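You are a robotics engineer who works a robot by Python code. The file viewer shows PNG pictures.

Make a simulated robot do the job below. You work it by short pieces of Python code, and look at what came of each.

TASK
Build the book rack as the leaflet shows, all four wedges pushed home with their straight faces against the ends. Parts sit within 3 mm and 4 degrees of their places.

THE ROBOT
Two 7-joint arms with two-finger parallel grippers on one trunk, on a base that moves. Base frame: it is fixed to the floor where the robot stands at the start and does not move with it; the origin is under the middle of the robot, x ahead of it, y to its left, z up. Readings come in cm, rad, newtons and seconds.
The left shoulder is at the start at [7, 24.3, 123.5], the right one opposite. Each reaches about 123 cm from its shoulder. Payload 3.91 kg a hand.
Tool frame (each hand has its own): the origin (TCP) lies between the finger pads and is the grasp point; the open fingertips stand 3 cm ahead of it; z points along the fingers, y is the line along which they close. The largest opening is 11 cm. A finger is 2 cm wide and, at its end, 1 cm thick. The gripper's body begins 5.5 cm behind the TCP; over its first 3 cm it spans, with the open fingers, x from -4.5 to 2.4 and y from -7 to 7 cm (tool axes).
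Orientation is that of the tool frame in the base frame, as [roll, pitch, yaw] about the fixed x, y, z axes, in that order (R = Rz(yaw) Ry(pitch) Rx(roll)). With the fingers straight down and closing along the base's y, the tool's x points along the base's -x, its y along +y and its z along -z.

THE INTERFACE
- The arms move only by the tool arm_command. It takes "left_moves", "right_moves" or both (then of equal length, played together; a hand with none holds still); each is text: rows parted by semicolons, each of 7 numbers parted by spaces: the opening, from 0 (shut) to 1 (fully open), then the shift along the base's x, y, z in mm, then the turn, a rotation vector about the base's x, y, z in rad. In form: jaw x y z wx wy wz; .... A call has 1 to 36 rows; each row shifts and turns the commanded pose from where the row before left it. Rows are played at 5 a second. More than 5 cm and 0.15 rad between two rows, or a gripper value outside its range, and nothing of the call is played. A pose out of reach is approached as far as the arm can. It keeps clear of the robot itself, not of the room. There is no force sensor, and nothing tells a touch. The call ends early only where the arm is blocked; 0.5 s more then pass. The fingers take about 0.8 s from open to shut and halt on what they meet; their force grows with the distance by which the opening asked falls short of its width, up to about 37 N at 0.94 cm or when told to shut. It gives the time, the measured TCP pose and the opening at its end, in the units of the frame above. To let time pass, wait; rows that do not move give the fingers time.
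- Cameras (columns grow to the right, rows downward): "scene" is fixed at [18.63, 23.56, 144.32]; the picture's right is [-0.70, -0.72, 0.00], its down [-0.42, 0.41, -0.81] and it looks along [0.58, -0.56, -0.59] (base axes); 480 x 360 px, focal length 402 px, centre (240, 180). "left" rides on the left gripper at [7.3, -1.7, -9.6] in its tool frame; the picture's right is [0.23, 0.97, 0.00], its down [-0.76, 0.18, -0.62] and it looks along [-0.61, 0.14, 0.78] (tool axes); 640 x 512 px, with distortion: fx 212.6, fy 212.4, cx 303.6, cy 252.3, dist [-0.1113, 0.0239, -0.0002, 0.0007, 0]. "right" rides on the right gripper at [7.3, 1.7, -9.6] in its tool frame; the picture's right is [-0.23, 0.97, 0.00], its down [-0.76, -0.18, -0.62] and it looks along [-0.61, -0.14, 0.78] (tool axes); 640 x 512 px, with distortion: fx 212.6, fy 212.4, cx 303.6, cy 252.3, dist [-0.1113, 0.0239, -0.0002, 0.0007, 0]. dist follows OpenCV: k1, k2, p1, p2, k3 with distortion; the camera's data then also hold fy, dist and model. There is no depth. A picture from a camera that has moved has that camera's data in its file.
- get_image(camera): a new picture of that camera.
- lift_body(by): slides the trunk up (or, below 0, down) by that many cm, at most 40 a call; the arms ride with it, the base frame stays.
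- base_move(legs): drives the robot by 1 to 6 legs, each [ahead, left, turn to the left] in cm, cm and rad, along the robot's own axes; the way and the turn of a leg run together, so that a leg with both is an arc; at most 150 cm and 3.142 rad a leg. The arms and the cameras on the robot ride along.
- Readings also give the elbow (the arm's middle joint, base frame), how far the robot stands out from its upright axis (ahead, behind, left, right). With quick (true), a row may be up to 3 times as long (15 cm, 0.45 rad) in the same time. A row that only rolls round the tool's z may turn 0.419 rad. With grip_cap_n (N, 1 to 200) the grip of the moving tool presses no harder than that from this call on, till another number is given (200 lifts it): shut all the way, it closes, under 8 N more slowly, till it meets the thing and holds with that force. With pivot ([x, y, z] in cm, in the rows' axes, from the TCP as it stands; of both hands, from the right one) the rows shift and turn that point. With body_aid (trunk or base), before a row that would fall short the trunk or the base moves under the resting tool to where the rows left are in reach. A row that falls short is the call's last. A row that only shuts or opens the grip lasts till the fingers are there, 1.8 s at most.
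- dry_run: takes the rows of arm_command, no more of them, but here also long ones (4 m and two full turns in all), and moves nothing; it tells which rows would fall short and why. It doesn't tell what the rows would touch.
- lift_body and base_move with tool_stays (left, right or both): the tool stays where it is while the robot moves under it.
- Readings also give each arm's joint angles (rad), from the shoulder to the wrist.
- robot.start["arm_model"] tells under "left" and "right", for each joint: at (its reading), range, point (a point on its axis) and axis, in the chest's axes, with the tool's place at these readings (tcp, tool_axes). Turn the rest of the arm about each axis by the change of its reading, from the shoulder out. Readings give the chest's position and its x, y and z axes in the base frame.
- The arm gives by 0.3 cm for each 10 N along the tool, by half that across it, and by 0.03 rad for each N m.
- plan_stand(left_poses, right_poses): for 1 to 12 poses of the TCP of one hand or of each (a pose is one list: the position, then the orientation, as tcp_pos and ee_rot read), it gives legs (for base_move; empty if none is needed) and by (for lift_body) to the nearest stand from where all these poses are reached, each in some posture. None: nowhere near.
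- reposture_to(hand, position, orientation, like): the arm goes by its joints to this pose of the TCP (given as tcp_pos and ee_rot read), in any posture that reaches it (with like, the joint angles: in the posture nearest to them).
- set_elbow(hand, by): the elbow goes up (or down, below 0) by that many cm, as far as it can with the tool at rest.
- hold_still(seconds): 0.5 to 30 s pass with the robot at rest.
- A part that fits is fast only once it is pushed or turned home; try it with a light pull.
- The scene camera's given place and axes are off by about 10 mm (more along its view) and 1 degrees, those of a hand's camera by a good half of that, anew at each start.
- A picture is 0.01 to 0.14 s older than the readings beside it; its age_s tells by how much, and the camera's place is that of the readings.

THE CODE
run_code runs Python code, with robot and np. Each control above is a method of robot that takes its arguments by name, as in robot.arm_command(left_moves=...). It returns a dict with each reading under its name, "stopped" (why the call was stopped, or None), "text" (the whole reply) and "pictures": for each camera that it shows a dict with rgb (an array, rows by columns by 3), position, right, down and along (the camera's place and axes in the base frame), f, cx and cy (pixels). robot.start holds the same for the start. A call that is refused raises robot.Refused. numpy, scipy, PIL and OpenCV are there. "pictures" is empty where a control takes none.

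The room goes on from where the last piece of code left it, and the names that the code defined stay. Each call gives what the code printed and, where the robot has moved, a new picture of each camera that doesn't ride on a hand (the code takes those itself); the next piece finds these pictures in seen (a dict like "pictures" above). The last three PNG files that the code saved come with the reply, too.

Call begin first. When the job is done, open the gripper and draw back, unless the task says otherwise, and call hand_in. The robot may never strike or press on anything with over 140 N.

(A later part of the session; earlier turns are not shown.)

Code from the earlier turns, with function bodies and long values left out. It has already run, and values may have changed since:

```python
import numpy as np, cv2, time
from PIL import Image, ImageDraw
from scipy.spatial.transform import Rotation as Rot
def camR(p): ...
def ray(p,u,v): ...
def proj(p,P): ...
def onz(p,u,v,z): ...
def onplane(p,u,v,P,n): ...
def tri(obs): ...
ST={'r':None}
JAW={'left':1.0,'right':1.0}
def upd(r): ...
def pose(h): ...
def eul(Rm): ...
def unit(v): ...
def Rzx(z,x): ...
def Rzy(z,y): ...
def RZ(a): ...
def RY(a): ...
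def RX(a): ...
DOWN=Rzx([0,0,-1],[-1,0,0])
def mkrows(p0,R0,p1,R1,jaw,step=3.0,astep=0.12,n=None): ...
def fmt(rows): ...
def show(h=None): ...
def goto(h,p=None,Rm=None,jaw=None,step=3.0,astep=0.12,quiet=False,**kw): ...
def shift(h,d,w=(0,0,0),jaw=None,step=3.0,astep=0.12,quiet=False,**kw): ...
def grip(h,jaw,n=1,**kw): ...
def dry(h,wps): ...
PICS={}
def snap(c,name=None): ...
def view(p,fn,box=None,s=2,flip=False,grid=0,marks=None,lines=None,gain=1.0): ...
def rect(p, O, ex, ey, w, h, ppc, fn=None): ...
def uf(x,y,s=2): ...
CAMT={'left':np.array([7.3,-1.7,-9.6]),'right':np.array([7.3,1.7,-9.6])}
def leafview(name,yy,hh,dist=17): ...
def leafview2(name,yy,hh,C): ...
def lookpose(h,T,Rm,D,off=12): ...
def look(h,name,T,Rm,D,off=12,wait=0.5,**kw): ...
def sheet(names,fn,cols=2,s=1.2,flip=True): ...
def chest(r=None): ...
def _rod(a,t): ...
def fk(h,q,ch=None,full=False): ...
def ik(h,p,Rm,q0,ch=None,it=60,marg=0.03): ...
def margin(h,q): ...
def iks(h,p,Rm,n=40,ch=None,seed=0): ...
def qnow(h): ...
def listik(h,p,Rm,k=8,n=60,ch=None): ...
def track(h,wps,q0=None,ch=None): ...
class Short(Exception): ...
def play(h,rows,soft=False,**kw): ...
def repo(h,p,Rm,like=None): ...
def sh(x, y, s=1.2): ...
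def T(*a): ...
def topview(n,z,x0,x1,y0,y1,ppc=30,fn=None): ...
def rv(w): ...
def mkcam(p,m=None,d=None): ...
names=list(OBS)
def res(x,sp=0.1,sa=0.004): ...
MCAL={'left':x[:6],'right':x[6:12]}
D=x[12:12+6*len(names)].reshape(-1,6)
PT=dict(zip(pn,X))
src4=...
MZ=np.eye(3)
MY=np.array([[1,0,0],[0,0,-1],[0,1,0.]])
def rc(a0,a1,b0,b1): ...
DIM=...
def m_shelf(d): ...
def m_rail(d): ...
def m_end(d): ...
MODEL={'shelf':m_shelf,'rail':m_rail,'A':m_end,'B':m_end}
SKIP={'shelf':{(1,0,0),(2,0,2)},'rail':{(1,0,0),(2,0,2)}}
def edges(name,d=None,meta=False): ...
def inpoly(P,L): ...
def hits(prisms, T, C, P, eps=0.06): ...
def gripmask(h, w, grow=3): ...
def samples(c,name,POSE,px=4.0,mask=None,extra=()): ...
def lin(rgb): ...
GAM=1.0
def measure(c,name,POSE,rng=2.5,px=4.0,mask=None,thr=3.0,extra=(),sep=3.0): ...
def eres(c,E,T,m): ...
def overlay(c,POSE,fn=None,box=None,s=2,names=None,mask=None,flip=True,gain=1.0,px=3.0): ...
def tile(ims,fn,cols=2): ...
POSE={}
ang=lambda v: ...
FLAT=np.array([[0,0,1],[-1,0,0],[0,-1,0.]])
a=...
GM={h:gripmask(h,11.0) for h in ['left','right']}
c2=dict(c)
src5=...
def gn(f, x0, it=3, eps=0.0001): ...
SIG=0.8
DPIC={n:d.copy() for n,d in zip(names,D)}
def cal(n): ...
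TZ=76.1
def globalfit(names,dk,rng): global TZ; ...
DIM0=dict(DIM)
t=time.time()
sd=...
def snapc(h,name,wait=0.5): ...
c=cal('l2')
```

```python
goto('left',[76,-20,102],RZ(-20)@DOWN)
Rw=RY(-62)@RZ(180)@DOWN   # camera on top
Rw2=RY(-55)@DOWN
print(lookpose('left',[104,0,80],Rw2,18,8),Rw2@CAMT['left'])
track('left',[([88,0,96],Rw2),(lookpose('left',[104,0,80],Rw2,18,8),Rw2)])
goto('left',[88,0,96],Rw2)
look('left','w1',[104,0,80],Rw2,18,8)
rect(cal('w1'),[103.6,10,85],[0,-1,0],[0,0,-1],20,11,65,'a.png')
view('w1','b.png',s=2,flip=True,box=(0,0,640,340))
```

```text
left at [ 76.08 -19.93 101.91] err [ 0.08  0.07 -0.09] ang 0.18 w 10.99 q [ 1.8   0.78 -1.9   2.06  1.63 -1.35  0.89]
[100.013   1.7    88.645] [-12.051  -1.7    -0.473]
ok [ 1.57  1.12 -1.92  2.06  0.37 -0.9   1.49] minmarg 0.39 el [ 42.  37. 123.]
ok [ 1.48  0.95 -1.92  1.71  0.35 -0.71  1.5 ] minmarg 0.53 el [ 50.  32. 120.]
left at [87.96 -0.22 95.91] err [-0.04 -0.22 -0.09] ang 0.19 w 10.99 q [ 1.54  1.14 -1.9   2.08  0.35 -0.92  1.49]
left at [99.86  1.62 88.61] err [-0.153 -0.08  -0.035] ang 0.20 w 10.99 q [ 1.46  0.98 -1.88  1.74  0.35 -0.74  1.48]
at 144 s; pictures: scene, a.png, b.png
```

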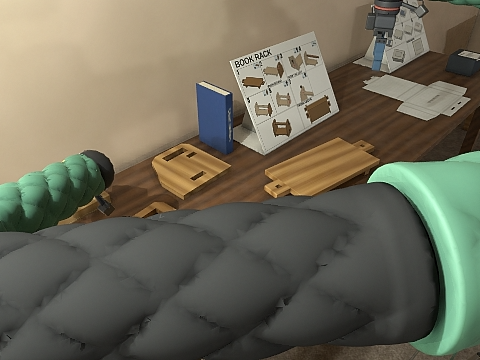

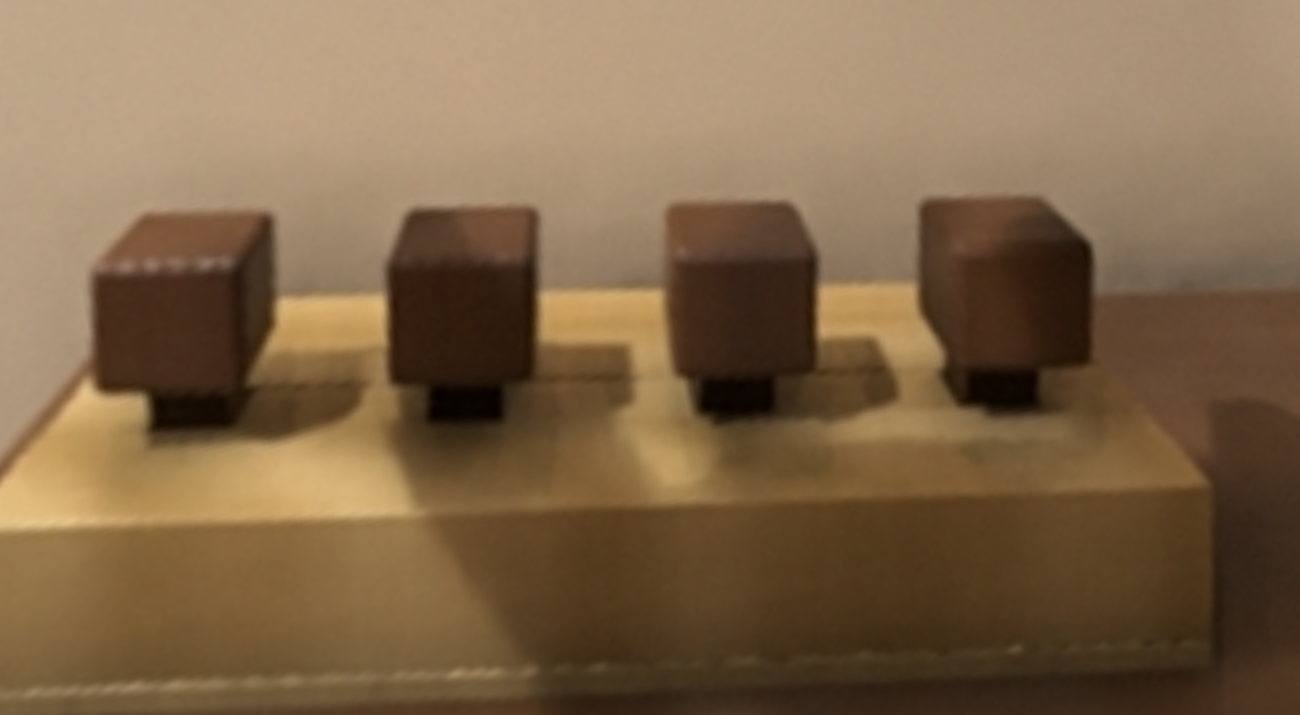

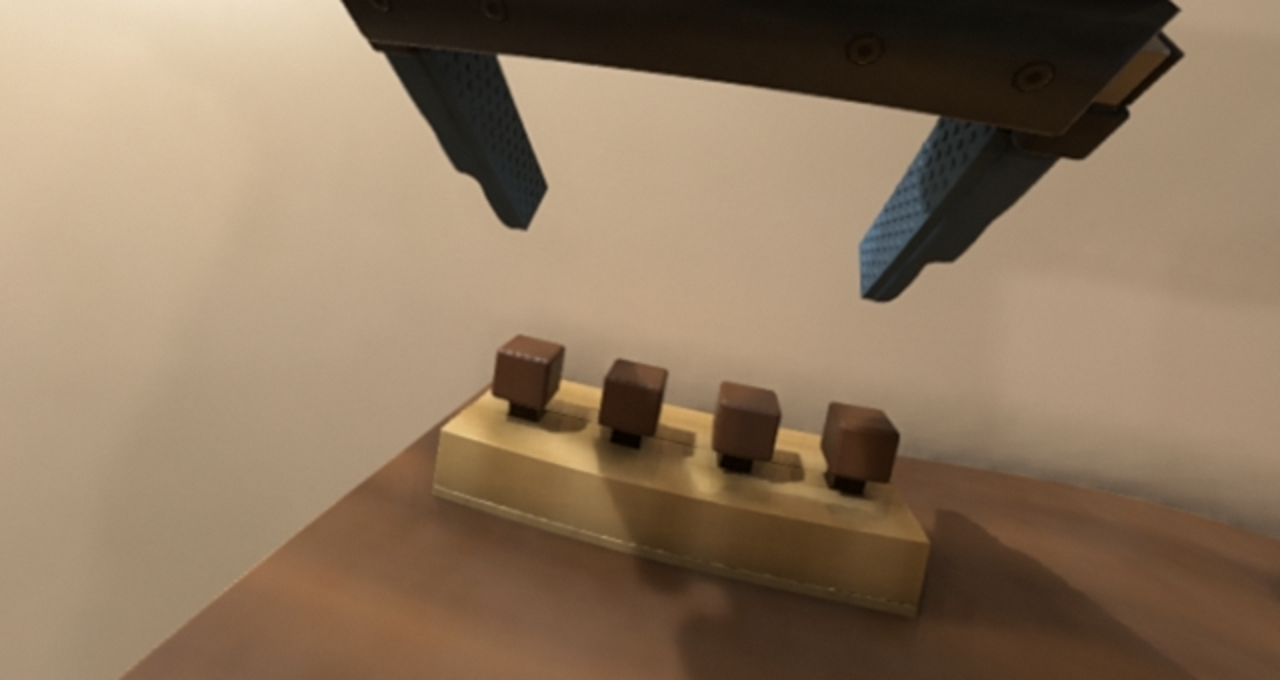

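```python
goto('left',[86,6,100],RY(-30)@DOWN)
goto('left',[72,16,108],DOWN)
Rs=RZ(65)@RY(-62)@DOWN
ps=lookpose('right',[104,-3,80],Rs,18,4); print(ps,ps+Rs@CAMT['right'])
track('right',[([80,-40,106],RZ(50)@RY(-30)@DOWN),(ps+[-4,-4,8],Rs),(ps,Rs)])
```

```text
left at [ 85.94   6.07 100.  ] err [-0.06  0.07  0.  ] ang 0.50 w 10.99 q [ 1.78  1.19 -1.97  2.    1.13 -1.01  0.97]
left at [ 72.1   16.26 107.93] err [ 0.1   0.26 -0.07] ang 0.56 w 10.99 q [ 1.94  1.4  -1.91  2.03  1.63 -1.56  0.61]
[103.622  -7.833  89.26 ] [ 97.051 -17.903  87.321]
ok [ 1.24  0.75 -1.21  2.08  1.22 -1.31  0.41] minmarg 0.33 el [ 56. -93. 112.]
ok [ 1.1   0.24 -1.21  1.39  1.23 -0.63 -0.17] minmarg 0.48 el [ 64. -68. 101.]
ok [ 1.07  0.11 -1.22  1.13  1.36 -0.55 -0.41] minmarg 0.51 el [ 64. -61.  99.]
at 148 s; pictures: scene
```

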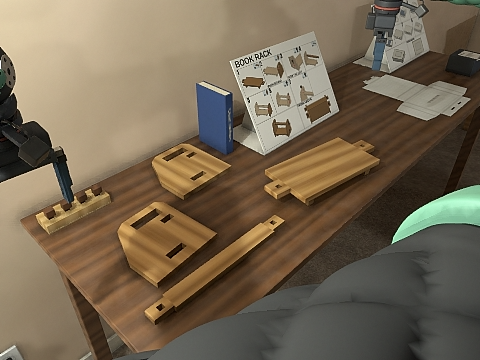

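```python
goto('right',[80,-40,106],RZ(50)@RY(-30)@DOWN)
goto('right',ps+[-4,-4,8],Rs)
goto('right',ps+[-0.5,0,-1.5],Rs)
snapc('right','w2')
c=cal('w2'); uv=proj(c,[104,0,80]); print(uv)
view(c,'a.png',box=(uv[0]-90,uv[1]-75,uv[0]+90,uv[1]+75),s=7,flip=True,gain=1.4)
```

```text
right at [ 80.08 -39.89 106.01] err [0.08 0.11 0.01] ang 0.28 w 11.02 q [ 1.24  0.75 -1.21  2.1   1.22 -1.32  0.42]
right at [ 99.62 -11.95  97.06] err [-0.002 -0.117 -0.2  ] ang 0.21 w 11.02 q [ 1.11  0.25 -1.21  1.42  1.21 -0.64 -0.15]
right at [103.16  -7.64  87.73] err [ 0.038  0.193 -0.03 ] ang 0.45 w 11.02 q [ 1.05  0.12 -1.23  1.17  1.33 -0.54 -0.38]
[333.572 129.892]
at 156 s; pictures: scene, a.png
```

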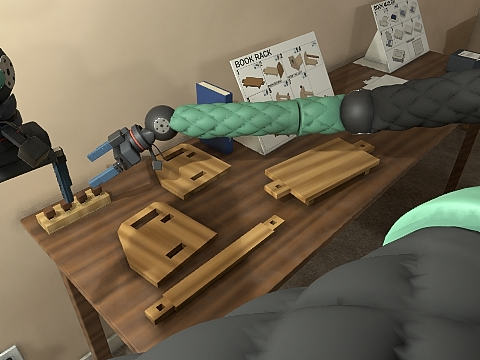

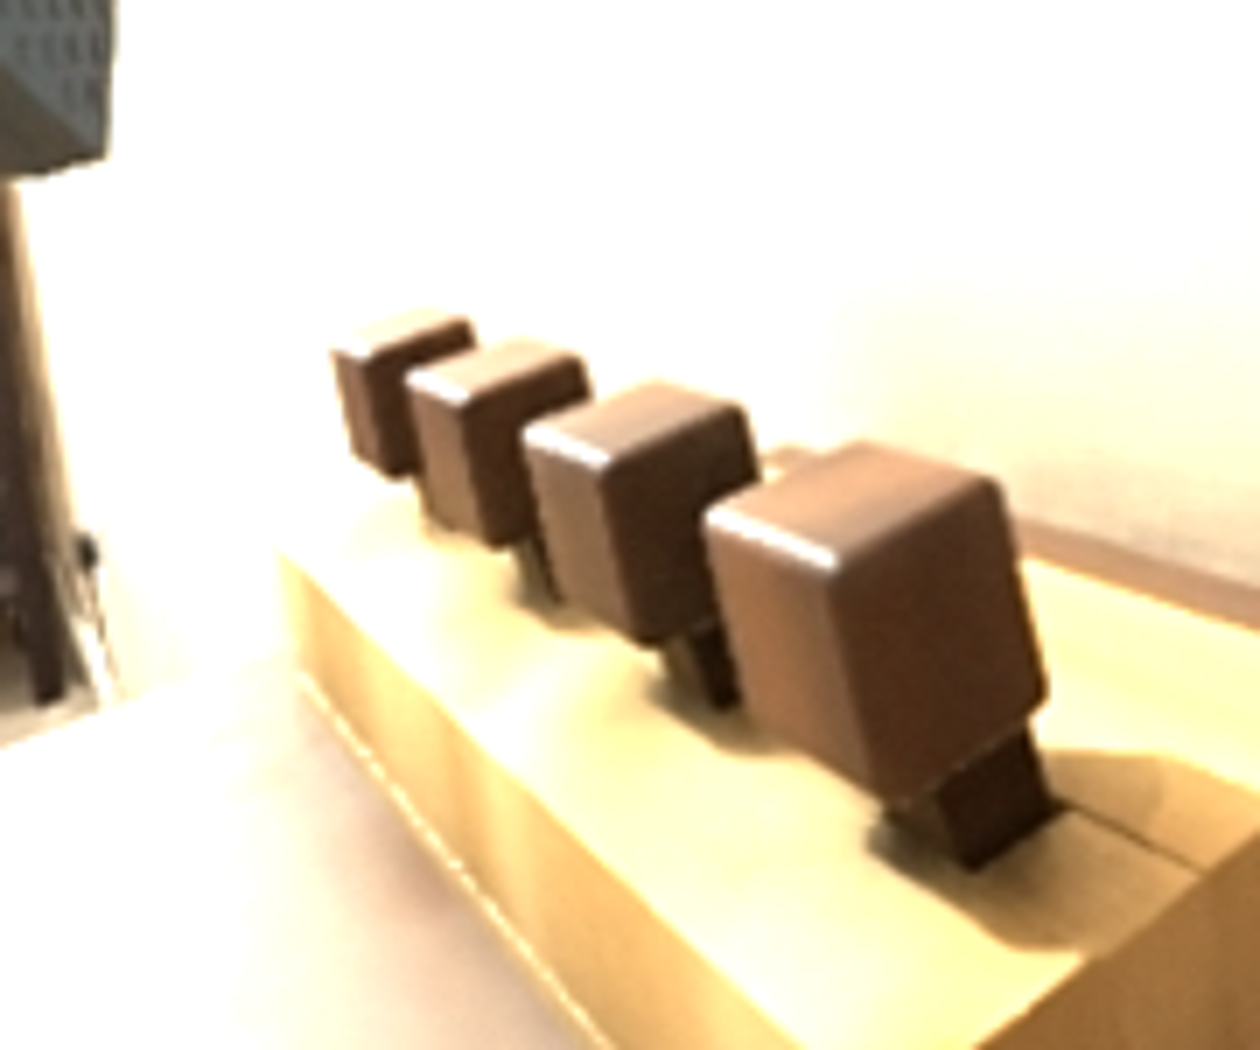

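```python
goto('right',ps+[-8,-6,8],Rs)
def W(k,P): return POSE[k][0]+np.asarray(P,float)@POSE[k][1].T
tA,RA=POSE['A']
Rg=Rzx(RA[:,1],RA[:,0])     # tool z along panel's +Y (down), tool x to panel's back
pg=W('A',[1.2,-0.8+1.45-3,19.47]); print(pg,Rg)
def hinge(k,p,Rm,a):
    H=W(k,[0,0.8,0]); Q=rv(POSE[k][1][:,0]*np.radians(a)); return H+Q@(p-H),Q@Rm
wps=[(pg+[0,0,8],Rg),(pg,Rg)]+[hinge('A',pg,Rg,a) for a in (30,60,90)]
print(wps[-1])
p9,R9=wps[-1]
wps+=[(p9+[2,0,3],R9),([77,-28,98.5],RZ(75.8)@R9)]
track('right',wps)
goto('right',pg+[0,0,8],Rg,jaw=0.327)
snapc('right','g0')
def fingerpts(w): return np.array([[sx,s*w/2,z] for s in (-1,1) for sx in (-1,1) for z in (3,2,1,0)]+[[sx,s*(w/2+1),3] for s in (-1,1) for sx in (-1,1)])
def fview(n,w,fn,s=7):
    p=PICS[n]; c=mkcam(dict(p,tp=np.zeros(3),tR=np.eye(3))); uv=proj(c,fingerpts(w)); lo=uv.min(0)-25; hi=uv.max(0)+25
    return view(p,fn,box=(*lo,*hi),s=s,marks=uv,flip=True,gain=1.5)
fview('g0',ST['r']['right_grip_width'],'a.png'); fview('r1',11.0,'b.png',4.5); fview('l2',11.0,'c.png',4.5)
```

```text
right at [ 95.68 -13.96  97.37] err [ 0.058 -0.127  0.11 ] ang 0.16 w 11.02 q [ 1.07  0.31 -1.2   1.56  1.11 -0.65 -0.03]
[90.77  -8.268 79.173] [[ 0.139 -0.99  -0.   ]
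 [-0.99  -0.139  0.   ]
 [-0.     0.    -1.   ]]
(array([ 68.37 , -11.415,  95.493]), array([[ 0.139, -0.   ,  0.99 ],
       [-0.99 ,  0.   ,  0.139],
       [-0.   , -1.   , -0.   ]]))
ok [ 1.36 -0.04 -1.6   1.14  1.38 -1.46 -0.53] minmarg 0.37 el [ 69. -53. 113.]
ok [ 1.28 -0.06 -1.64  1.06  1.34 -1.38 -0.56] minmarg 0.34 el [ 68. -51. 108.]
ok [ 1.42  0.07 -1.75  1.53  0.89 -1.29 -0.09] minmarg 0.38 el [ 70. -59. 115.]
ok [ 1.49  0.09 -1.88  1.86  0.35 -1.52  0.29] minmarg 0.49 el [ 70. -60. 118.]
ok [ 1.49 -0.02 -2.1   2.   -0.14 -1.94  0.48] minmarg 0.07 el [ 70. -54. 118.]
ok [ 1.53  0.   -2.07  2.01 -0.11 -1.9   0.46] minmarg 0.11 el [ 70. -55. 120.]
ok [ 1.81  0.48 -2.42  1.94 -1.74 -0.77  1.66] minmarg 0.14 el [ 64. -81. 133.]
right at [90.61 -8.25 87.16] err [-0.16   0.018 -0.013] ang 0.17 w 3.58 q [ 1.36 -0.02 -1.59  1.18  1.38 -1.46 -0.5 ]
at 161 s; pictures: scene, a.png, b.png, c.png
```

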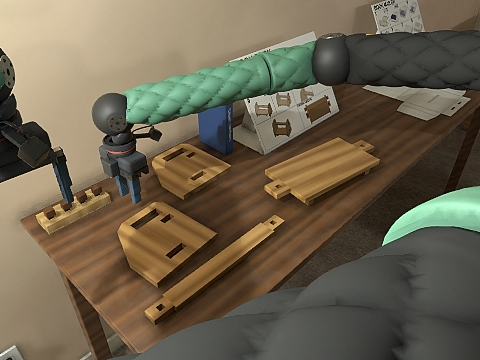

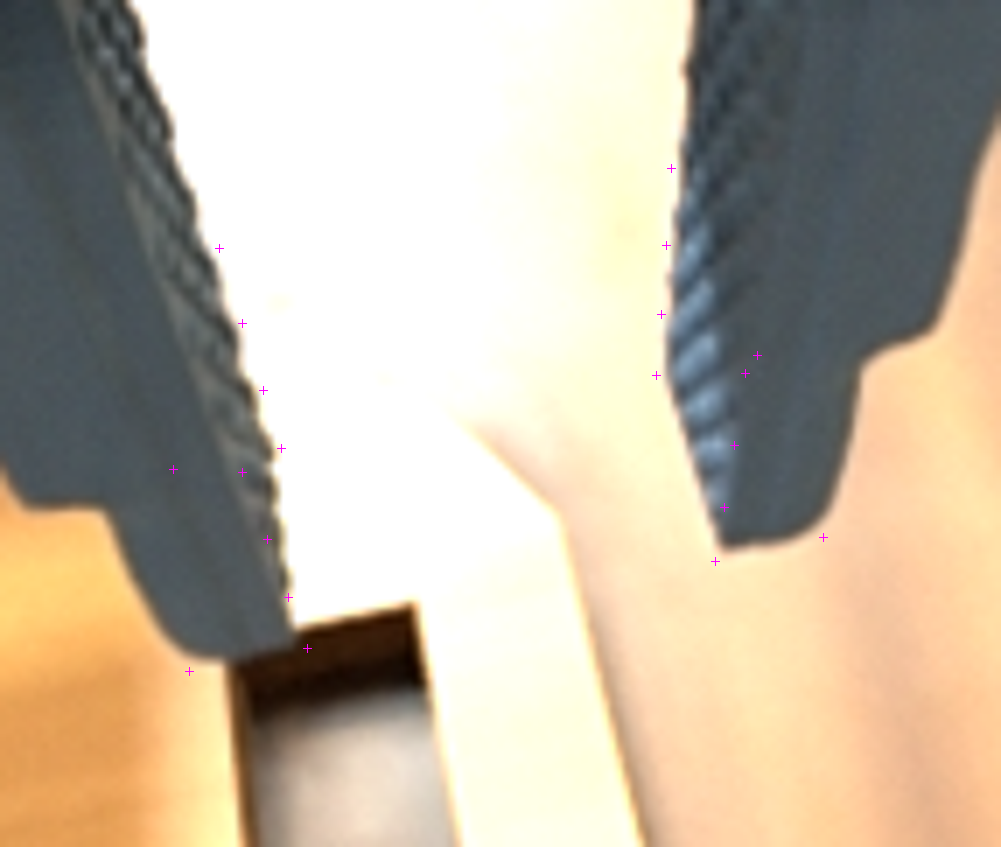

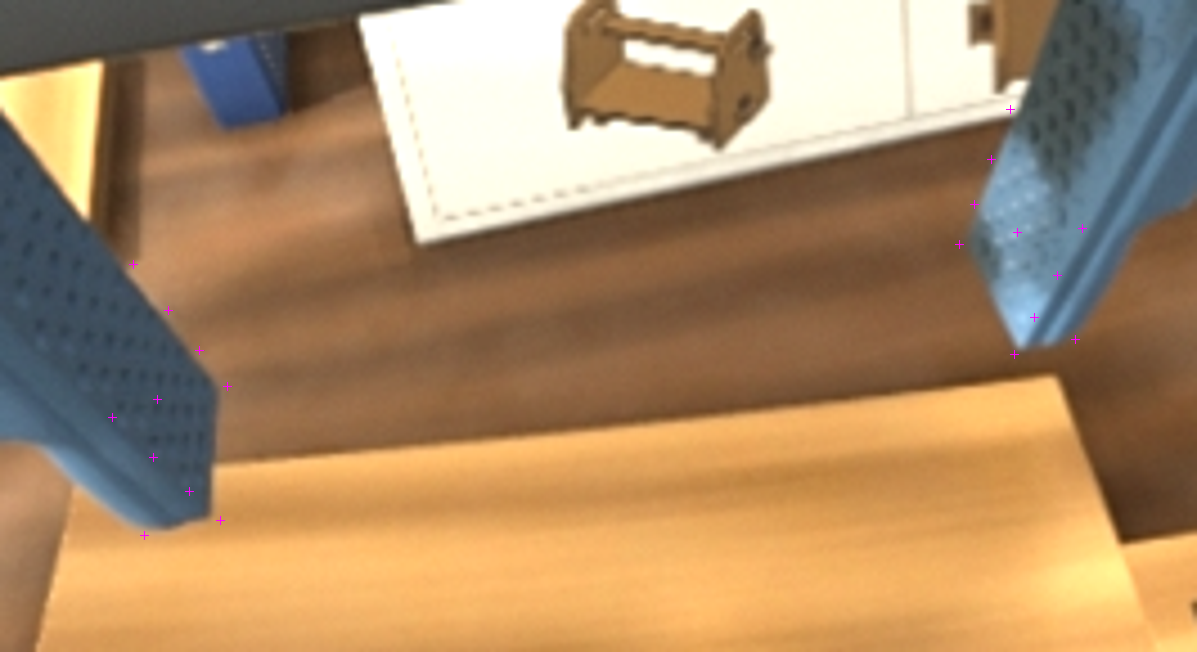

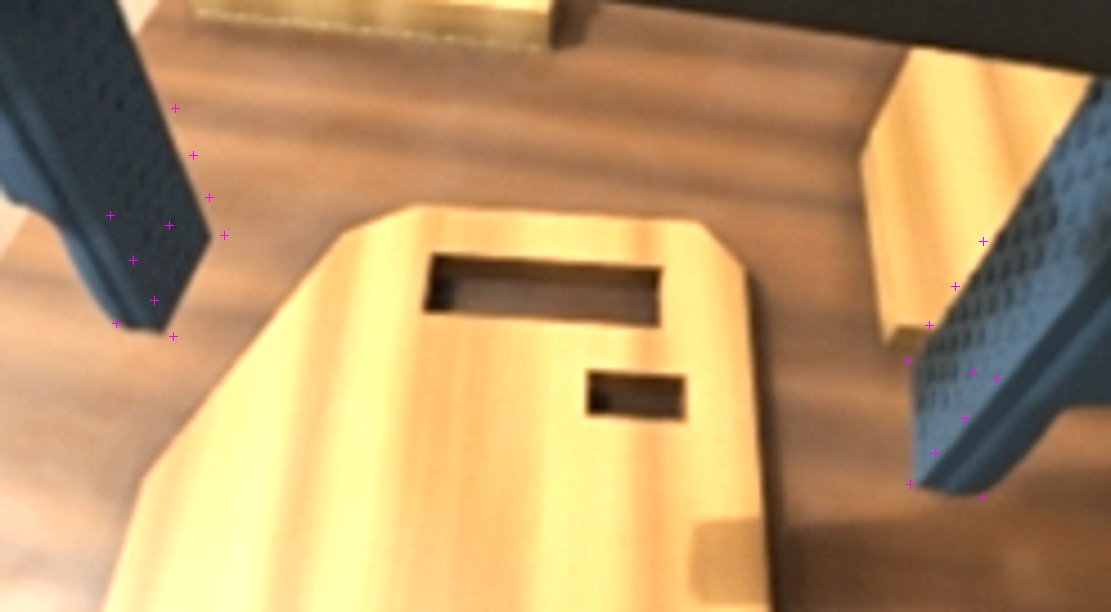

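```python
DIM.update(st=1.6,td=1.6,tu=0.0,et=0.8,rt=1.6,qu=0.0,qd=1.6)
def refit(names,dk,rngs=(1.5,1.5)):
    for rng in rngs: sd,M,r=globalfit(names,dk,rng)
    return sd
for k in ['shelf','rail']: SKIP[k]={(1,0,0),(2,0,2)}
dk=[k for k in DIM if k not in ('st','td','tu','et','rt','qu','qd')]
sd=refit(names,dk); print(MCAL); print({k:round(float(DIM[k]),3) for k in dk})
for k in POSE: print(k,POSE[k][0],POSE[k][1][:,0])
src6=r'''
def pmask(p): return gripmask(p['cam'],p.get('w',11.0))
def snapc(h,name,wait=0.5):
    if wait: upd(robot.hold_still(seconds=wait))
    p=snap(h,name); p['w']=ST['r'][h+'_grip_width']; p['d']=np.zeros(6); p['mask']=pmask(p); return p
def fit(pics,free,use=None,rngs=(3,2,1.5,1.2),sd=(.06,.0015),px=3.0,verbose=True,extra=(),flat=(),link=None):
    # free: {part:(sigma_pos or 3-vec, sigma_ang or 3-vec in world axes)}
    pics=[PICS[n] if isinstance(n,str) else n for n in pics]; use=use or list(POSE); parts=list(free); nn=len(pics)
    P0_={k:POSE[k] for k in parts}; x=np.r_[np.concatenate([p.get('d',np.zeros(6)) for p in pics]),np.zeros(6*len(parts))]
    sg=np.concatenate([np.r_[[sd[0]]*3,[sd[1]]*3]]*nn+[np.r_[np.ones(3)*free[k][0],np.ones(3)*free[k][1]] for k in parts])
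    E={k:edges(k) for k in use}
    def unpack(x):
        PS=dict(POSE)
        for k,q in zip(parts,x[6*nn:].reshape(-1,6)): PS[k]=(P0_[k][0]+q[:3],rv(q[3:])@P0_[k][1])
        return [mkcam(p,None,x[6*i:6*i+6]) for i,p in enumerate(pics)],PS
    for rng in rngs:
        C,PS=unpack(x); M=[]
        for i,c in enumerate(C):
            for k in use:
                m=measure(c,k,PS,rng=rng,mask=c.get('mask'),px=px,extra=extra)
                if m is not None: M.append((i,k,m))
        Wt=np.concatenate([m['w'] for _,_,m in M])
        def f(x):
            C,PS=unpack(x); pr=x/sg
            if link: pr=np.r_[pr,link(PS)]
            return np.concatenate([eres(C[i],E[k],PS[k],m) for i,k,m in M]),Wt,pr
        x,s,r=gn(f,x,it=2)
    C,PS=unpack(x); POSE.update(PS)
    for i,p in enumerate(pics): p['d']=x[6*i:6*i+6].copy()
    if verbose:
        o=0;txt=[]
        for i,k,m in M: n=len(m['w']); txt.append('%d:%s n%d %.2f'%(i,k,n,np.median(np.abs(r[o:o+n])))); o+=n
        print(' | '.join(txt))
        for i,p in enumerate(pics): print(' pic',i,p['d'][:3],np.degrees(p['d'][3:]))
        for j,k in enumerate(parts):
            q=x[6*(nn+j):6*(nn+j)+6]; ss=s[6*(nn+j):6*(nn+j)+6]; print(' ',k,'moved',q[:3],np.degrees(q[3:]),'sd',ss[:3],np.degrees(ss[3:]))
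    return x
def true_tool(p):
    p=PICS[p] if isinstance(p,str) else p; return p['tp']+p['d'][:3], rv(p['d'][3:])@p['tR']
def rel(a,b):
    ta,Ra=POSE[a] if isinstance(a,str) else a; tb,Rb=POSE[b] if isinstance(b,str) else b
    return Ra.T@(tb-ta),Ra.T@Rb
def mul(a,b): return a[0]+a[1]@b[0],a[1]@b[1]
def inv(a): return -a[1].T@a[0],a[1].T
def deg(Rm): return np.degrees(Rot.from_matrix(Rm).as_rotvec())
def W(k,P): return POSE[k][0]+np.asarray(P,float)@POSE[k][1].T
'''
open('h6.py','w').write(src6); exec(src6)
prev=None
for i,d in enumerate([(0,0,0),(0,0,0),(.03,0,0),(.03,0,0),(.03,0,0),(-.03,0,0),(-.03,0,0),(0,.05,0),(0,.05,0),(0,-.05,0),(0,0,.05),(0,0,-.05),(0,0,-.05),(.2,0,0),(-.2,0,0)]):
    shift('right',d,quiet=True); p=snapc('right','t'); fit([p],{},use=['A','rail','B'],verbose=False)
    tp,tR=true_tool(p)
    if prev is not None: print(d,'reading',p['tp']-prev[0],'camera',tp-prev[1],deg(tR@prev[2].T))
    prev=(p['tp'],tp,tR)
```

```text
n 5883 med 0.12574234315504768 TZ 75.99392325055045
n 5894 med 0.12811582121763665 TZ 75.9920797359159
{'left': array([-0.119,  0.433,  0.086, -0.018,  0.   , -0.002]), 'right': array([-0.802, -1.035,  0.538,  0.   , -0.003, -0.001])}
{'sw': 7.981, 'sl': 14.992, 'tw': 2.497, 'tl': 19.683, 'hw': 0.653, 'h0': 16.431, 'h1': 17.751, 'ef': -9.014, 'eb': 10.023, 'eH': 20.543, 'e1z': 9.038, 'e2x': -4.543, 'e2z': 19.034, 'e3x': -2.065, 'e4x': 8.481, 'e5z': 18.545, 'mw': 2.532, 'm0': 2.783, 'm1': 4.449, 'ux': 6.203, 'uw': 1.629, 'u0': 12.404, 'u1': 14.066, 'k0': -1.203, 'k1': 7.185, 'kz0': 15.849, 'kz1': 18.424, 'rw': 2.188, 'rl': 14.973, 'qw': 1.602, 'ql': 19.65, 'gw': 0.646, 'g0': 16.425, 'g1': 17.773}
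shelf [ 70.975 -58.171  80.418] [ 0.994 -0.111  0.   ]
rail [ 65.428 -15.096  77.59 ] [ 0.999  0.047 -0.   ]
A [71.326 -9.768 76.795] [ 0.139 -0.99  -0.   ]
B [ 90.63  -31.487  76.791] [ 0.088 -0.996 -0.   ]
(0, 0, 0) reading [0. 0. 0.] camera [-0.001 -0.002  0.004] [-0.001  0.002  0.008]
(0.03, 0, 0) reading [ 0.08 -0.03 -0.06] camera [ 0.044  0.026 -0.082] [ 0.011 -0.001 -0.01 ]
(0.03, 0, 0) reading [0. 0. 0.] camera [ 0.003 -0.004 -0.001] [ 0.002 -0.    -0.003]
(0.03, 0, 0) reading [0.05 0.02 0.02] camera [0.044 0.027 0.02 ] [-0.    -0.006  0.008]
(-0.03, 0, 0) reading [ 0.    0.   -0.01] camera [ 0.001 -0.    -0.003] [-0.003  0.004 -0.007]
(-0.03, 0, 0) reading [0. 0. 0.] camera [ 0.001 -0.    -0.001] [-0.     0.001 -0.002]
(0, 0.05, 0) reading [0. 0. 0.] camera [-0.     0.     0.001] [-0.001 -0.002  0.002]
(0, 0.05, 0) reading [-0.03  0.06 -0.03] camera [-0.024  0.092  0.011] [ 0.004  0.014 -0.007]
(0, -0.05, 0) reading [-0.02 -0.05  0.01] camera [-0.023 -0.045  0.014] [ 0.003  0.    -0.001]
(0, 0, 0.05) reading [0. 0. 0.] camera [-0.002  0.001 -0.   ] [-0.     0.     0.003]
(0, 0, -0.05) reading [0.   0.01 0.01] camera [-0.001  0.002  0.002] [-0.003 -0.001 -0.001]
(0, 0, -0.05) reading [-0.05  0.    0.02] camera [-0.031 -0.043 -0.072] [ 0.003 -0.036  0.013]
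(0.2, 0, 0) reading [ 0.24 -0.04  0.06] camera [ 0.23  -0.005  0.031] [ 0.013 -0.003 -0.008]
(-0.2, 0, 0) reading [-0.25  0.08  0.  ] camera [-0.237  0.03   0.012] [-0.015 -0.001  0.005]
at 174 s; pictures: scene
```

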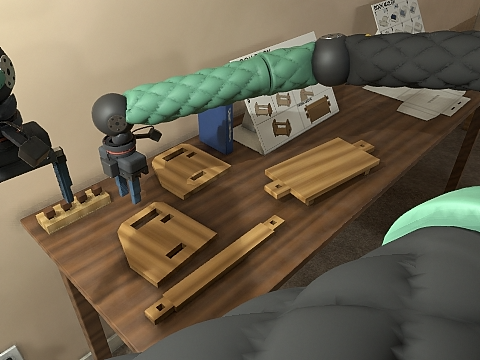

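```python
def settle(h,p,Rm,n=3,tol=0.07,atol=0.2,**kw):
    for i in range(n):
        p1,R1=pose(h)
        if np.linalg.norm(p1-p)<tol and np.linalg.norm(deg(R1@Rm.T))<atol: break
        goto(h,p,Rm,quiet=True,**kw)
    p1,R1=pose(h); print(h,'settled',p1,'err',p1-p,deg(R1@Rm.T),'w',ST['r'][h+'_grip_width'])
tA,RA=POSE['A']; Rg=Rzx(RA[:,1],RA[:,0]); pg=W('A',[1.3,-0.8+1.5-3,19.48])
goto('right',pg+[0,0,2.5],Rg,step=1.5); settle('right',pg+[0,0,2.5],Rg)
shift('right',[0,0,-2.5],step=0.6)
p=snapc('right','g1'); fit([p],{'A':(.02,.001)},use=['A','rail'])
print(rel('A',true_tool(p))[0])
overlay(cal(p),POSE,'a.png',mask=p['mask'])
```

```text
right at [90.87 -8.4  81.54] err [ 0.072 -0.047 -0.055] ang 0.22 w 3.58 q [ 1.3  -0.04 -1.61  1.12  1.33 -1.42 -0.53]
right settled [90.91 -8.4  81.69] err [ 0.112 -0.047  0.095] [ 0.015  0.268 -0.137] w 3.58
right at [90.93 -8.42 80.63] moved [ 0.02 -0.02 -1.06] turn [ 0.031 -0.227 -0.   ] w 3.53
0:A n45 0.55 | 0:rail n79 0.51
 pic 0 [ 0.082  0.029 -0.08 ] [ 0.022 -0.036 -0.023]
  A moved [-0.011 -0.001  0.019] [ 0.005 -0.012  0.003] sd [0.018 0.02  0.017] [0.057 0.056 0.056]
[ 1.368 -3.731 19.699]
at 179 s; pictures: scene, a.png
```

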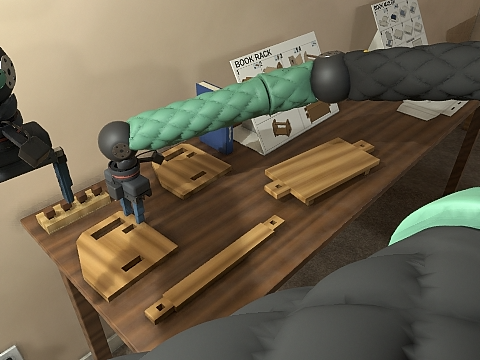

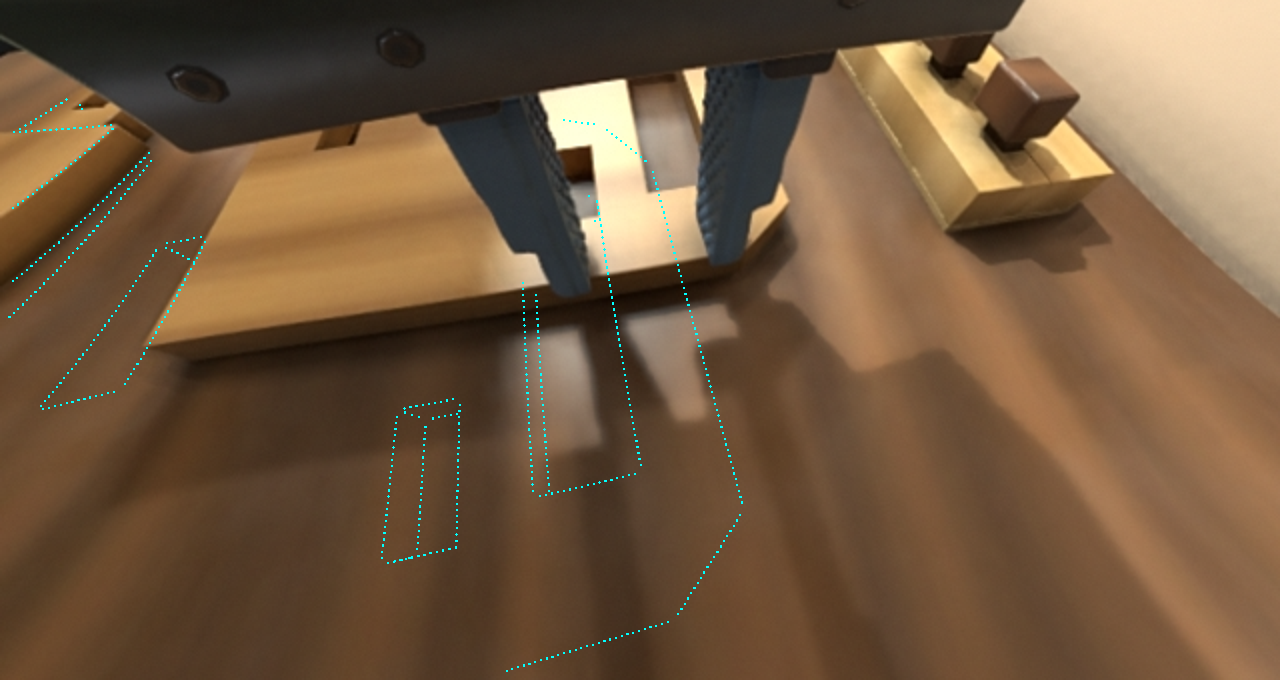

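```python
shift('right',[0,0,4],step=1.5)
goto('right',[82,-4,97],Rg,jaw=1.0)
p=snapc('right','g2')
overlay(cal(p),POSE,'a.png',mask=p['mask'])
topview(cal(p),77.6,66,106,-18,16,28,'b.png')
```

```text
right at [90.88 -8.27 83.19] moved [-0.05  0.15  2.56] turn [ 0.123 -0.052  0.057] w 3.55
right at [82.1  -4.11 96.9 ] err [ 0.1  -0.11 -0.1 ] ang 0.30 w 10.98 q [ 1.44 -0.03 -1.53  1.38  1.42 -1.58 -0.3 ]
at 183 s; pictures: scene, a.png, b.png
```

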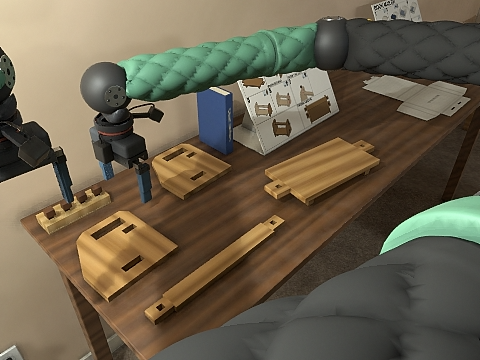

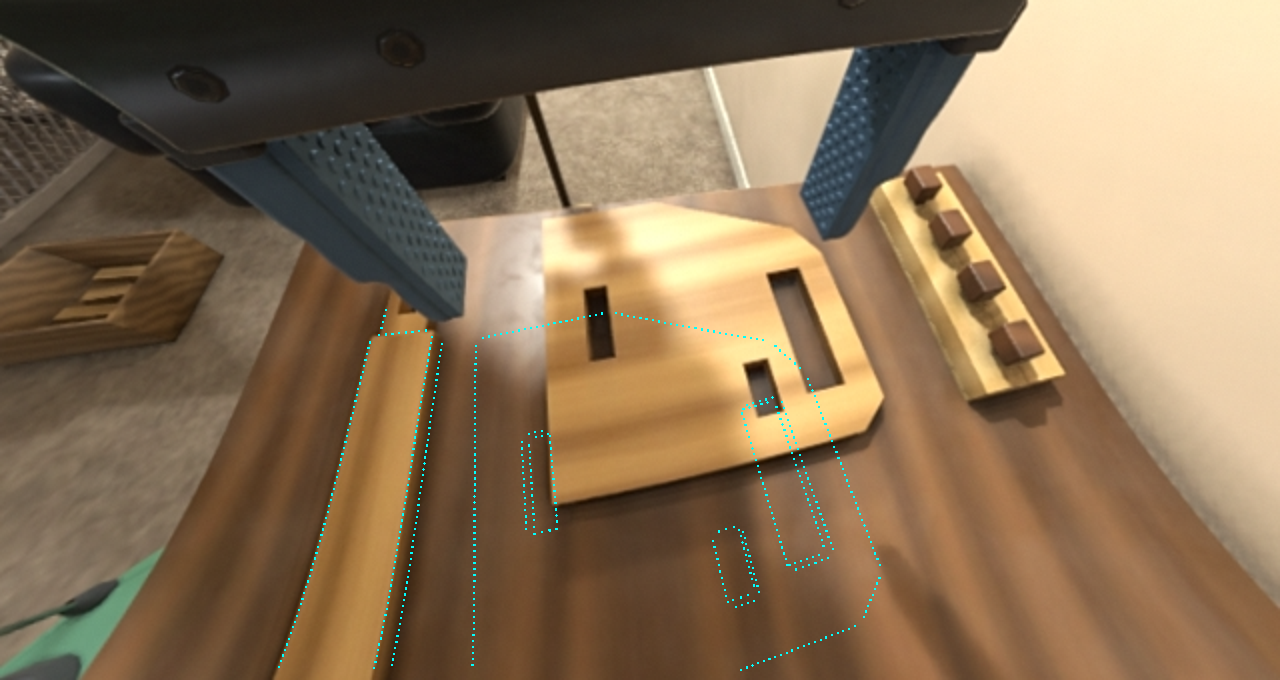

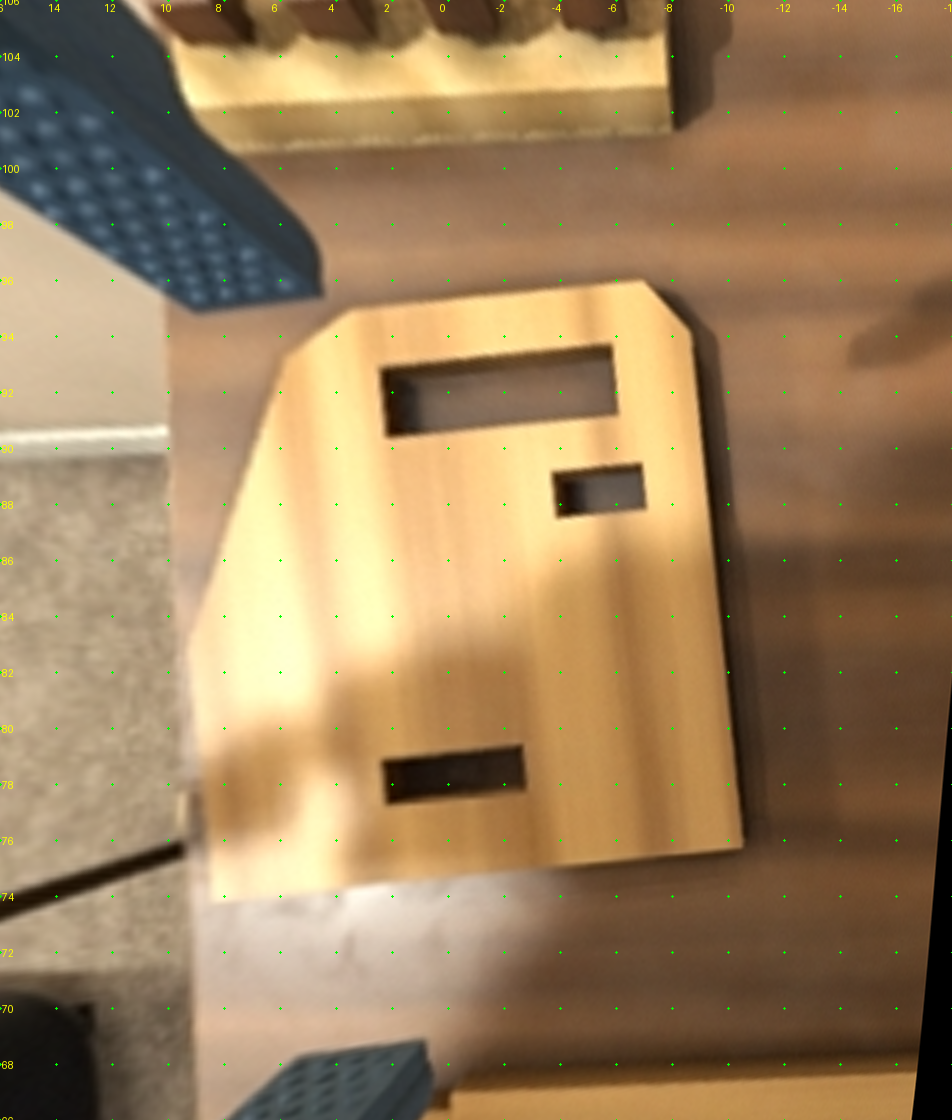

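```python
Rm=RZ(5.6)@FLAT; POSE['A']=(np.array([78.35,-0.2,76.795])-3.616*Rm[:,2],Rm)
FL=([.5,.5,.01],[.0005,.0005,.05])
fit(['g2'],{'A':FL},use=['A','rail'])
tA,RA=POSE['A']; Rg=Rzx(RA[:,1],RA[:,0]); pg=W('A',[2.0,-0.8+1.5-3,19.48]); print(POSE['A'][0],pg)
wps=[(pg+[0,0,6],Rg),(pg,Rg)]+[hinge('A',pg,Rg,a) for a in (30,60,75)]
p9,R9=hinge('A',pg,Rg,90)
wps+=[(p9+[5,-3,2],RZ(25)@R9),([80,-20,98.5],RZ(78.1)@R9)]
track('right',wps)
dry('right',wps)
```

```text
0:A n229 0.10 | 0:rail n139 0.15
 pic 0 [-0.018  0.031  0.002] [ 0.053 -0.024  0.028]
  A moved [-0.063  0.018 -0.001] [0.001 0.001 0.248] sd [0.027 0.056 0.01 ] [0.028 0.028 0.132]
[74.688 -0.535 76.794] [94.271 -0.54  79.094]
ok [ 1.34 -0.24 -1.58  0.79  1.38 -1.44 -0.63] minmarg 0.16 el [ 66. -41. 111.]
ok [ 1.28 -0.28 -1.61  0.7   1.36 -1.38 -0.67] minmarg 0.12 el [ 65. -40. 108.]
ok [ 1.43 -0.09 -1.75  1.29  0.95 -1.26 -0.13] minmarg 0.19 el [ 69. -49. 115.]
ok [ 1.53 -0.07 -1.9   1.65  0.45 -1.46  0.31] minmarg 0.33 el [ 70. -51. 120.]
ok [ 1.56 -0.11 -1.99  1.75  0.23 -1.66  0.46] minmarg 0.29 el [ 69. -49. 121.]
ok [ 1.65  0.02 -2.16  1.9  -0.24 -1.4   0.6 ] minmarg 0.32 el [ 70. -56. 126.]
ok [ 1.76  0.39 -2.31  1.83 -1.7  -0.7   1.68] minmarg 0.25 el [ 67. -76. 131.]
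every row is in reach
at 183 s; pictures: scene
```

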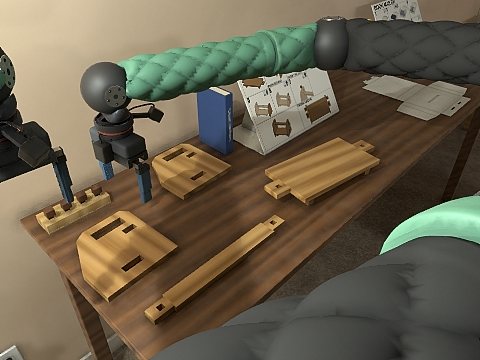

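```python
goto('left',[72,18,116],DOWN)
goto('right',pg+[0,0,3],Rg,jaw=0.327,step=2.5); settle('right',pg+[0,0,3],Rg)
p=snapc('right','g3'); fit([p],{'A':FL},use=['A','rail'])
print(rel('A',true_tool(p))[0])
overlay(cal(p),POSE,'a.png',mask=p['mask'])
```

```text
left at [ 72.06  17.84 116.14] err [ 0.06 -0.16  0.14] ang 0.21 w 10.99 q [ 2.07  1.39 -1.87  1.99  1.72 -1.7   0.6 ]
right at [94.18 -0.56 82.  ] err [-0.091 -0.02  -0.094] ang 0.52 w 3.58 q [ 1.31 -0.25 -1.59  0.78  1.35 -1.42 -0.63]
right settled [94.34 -0.34 82.16] err [0.069 0.2   0.066] [-0.043 -0.154  0.385] w 3.58
0:A n420 0.20
 pic 0 [-0.001 -0.001 -0.088] [-0.011 -0.054  0.001]
  A moved [0.085 0.1   0.002] [ 0.001 -0.001  0.131] sd [0.06  0.068 0.01 ] [0.028 0.028 0.102]
[ 1.936 -5.285 19.48 ]
at 189 s; pictures: scene, a.png
```

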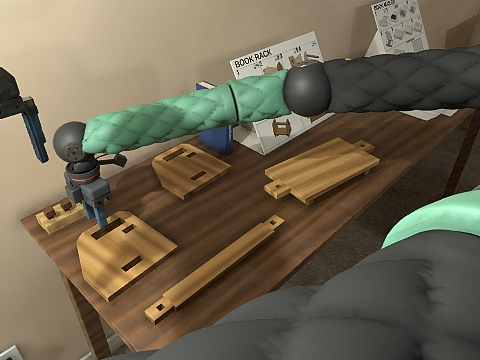

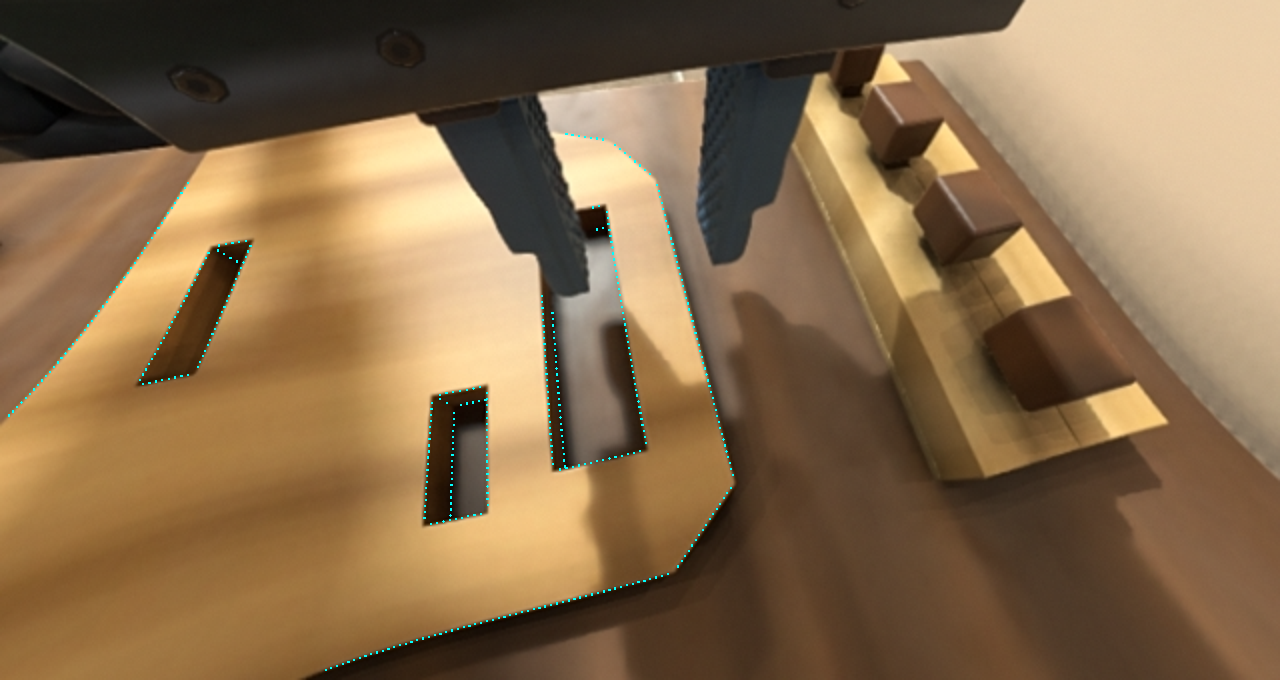

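```python
shift('right',[0,0,-3.0],step=0.6)
p=snapc('right','g4'); fit([p],{'A':FL},use=['A'])
r_=rel('A',true_tool(p)); print(r_[0])
if abs(r_[0][1]+2.3)<0.3 and abs(r_[0][2]-19.48)<0.4:
    grip('right',0.0)
    p=snapc('right','g5'); fit([p],{'A':(.3,.03)},use=['A'])
    INH=rel(true_tool(p),'A'); print(rel('A',true_tool(p))[0], deg(POSE['A'][1]@RA.T))
overlay(cal(p),POSE,'a.png',mask=p['mask'])
```

```text
right at [94.19 -0.42 79.17] moved [-0.16 -0.09 -3.  ] turn [0. 0. 0.] w 3.58
0:A n413 0.25
 pic 0 [ 0.003  0.002 -0.035] [-0.041 -0.076 -0.001]
  A moved [-0.186 -0.114  0.001] [0.005 0.006 0.067] sd [0.06  0.068 0.01 ] [0.028 0.027 0.099]
[ 1.943 -2.339 19.499]
right width 2.06
0:A n406 0.33
 pic 0 [-0.     0.002 -0.002] [-0.    -0.001 -0.002]
  A moved [ 0.007 -0.042  0.055] [ 0.173 -0.167  0.167] sd [0.059 0.067 0.066] [0.164 0.118 0.1  ]
[ 1.974 -2.23  19.513] [ 0.179 -0.162  0.365]
at 192 s; pictures: scene, a.png
```

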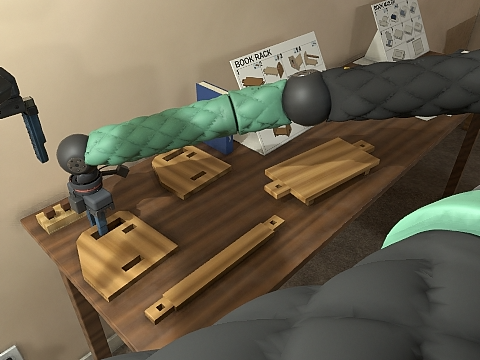

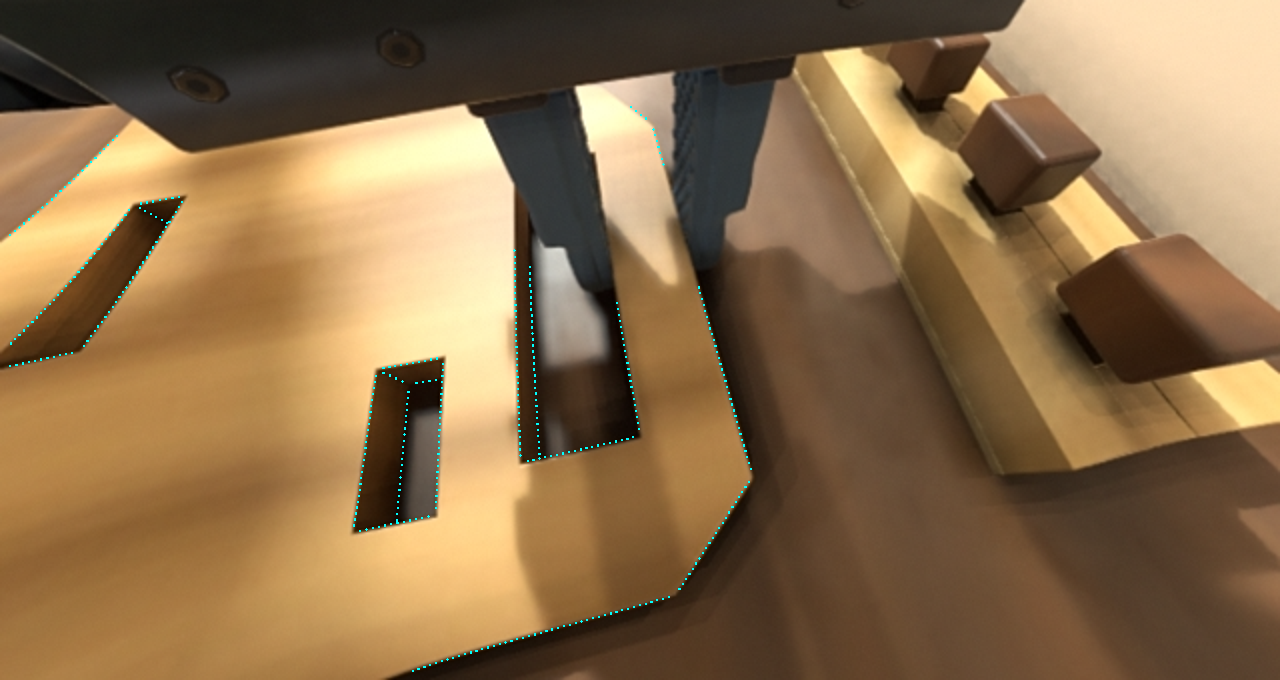

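```python
def path(h,wps,jaw=None,step=2.0,astep=0.09,**kw):
    p0,R0=pose(h); rows=[]
    if jaw is None: jaw=JAW[h]
    for p,Rm in wps:
        rows+=mkrows(p0,R0,p,Rm,jaw,step,astep); p0,R0=np.asarray(p,float),Rm
    r=play(h,rows,**kw); p1,R1=pose(h); print(h,'at',p1,'err',p1-p0,deg(R1@R0.T),'w',r[h+'_grip_width'],'q',np.round(qnow(h),2)); return r
HP=W('A',[0,0.8,0]); HP[2]=76.0; HA=POSE['A'][1][:,0].copy(); HA[2]=0; HA=unit(HA); pg0,Rg0=pose('right')
def hg(a): Q=rv(HA*np.radians(a)); return HP+Q@(pg0-HP)+[0,0,0.1],Q@Rg0
path('right',[hg(a) for a in range(4,41,4)])
def held(h,k,name,INH_,use=None,free=(.3,.04),**kw):
    p=snapc(h,name); POSE[k]=mul(true_tool(p),INH_); fit([p],{k:free},use=use or [k],**kw); n=rel(true_tool(p),k)
    print(' in-hand change',n[0]-INH_[0],deg(n[1]@INH_[1].T)); return n
INH=held('right','A','g6',INH,rngs=(5,3,2,1.5))
overlay(cal('g6'),POSE,'a.png',mask=PICS['g6']['mask'])
```

```text
right at [87.74 -1.11 91.08] err [0.083 0.052 0.038] [-0.271  0.382 -0.418] w 2.06 q [ 1.47 -0.07 -1.79  1.44  0.78 -1.31  0.04]
0:A n388 0.29
 pic 0 [-0.     0.002  0.001] [ 0.001  0.001 -0.001]
  A moved [ 0.005 -0.06  -0.025] [-0.084  0.031  0.16 ] sd [0.063 0.067 0.063] [0.148 0.119 0.118]
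 in-hand change [0.063 0.018 0.02 ] [-0.037 -0.041 -0.177]
at 195 s; pictures: scene, a.png
```

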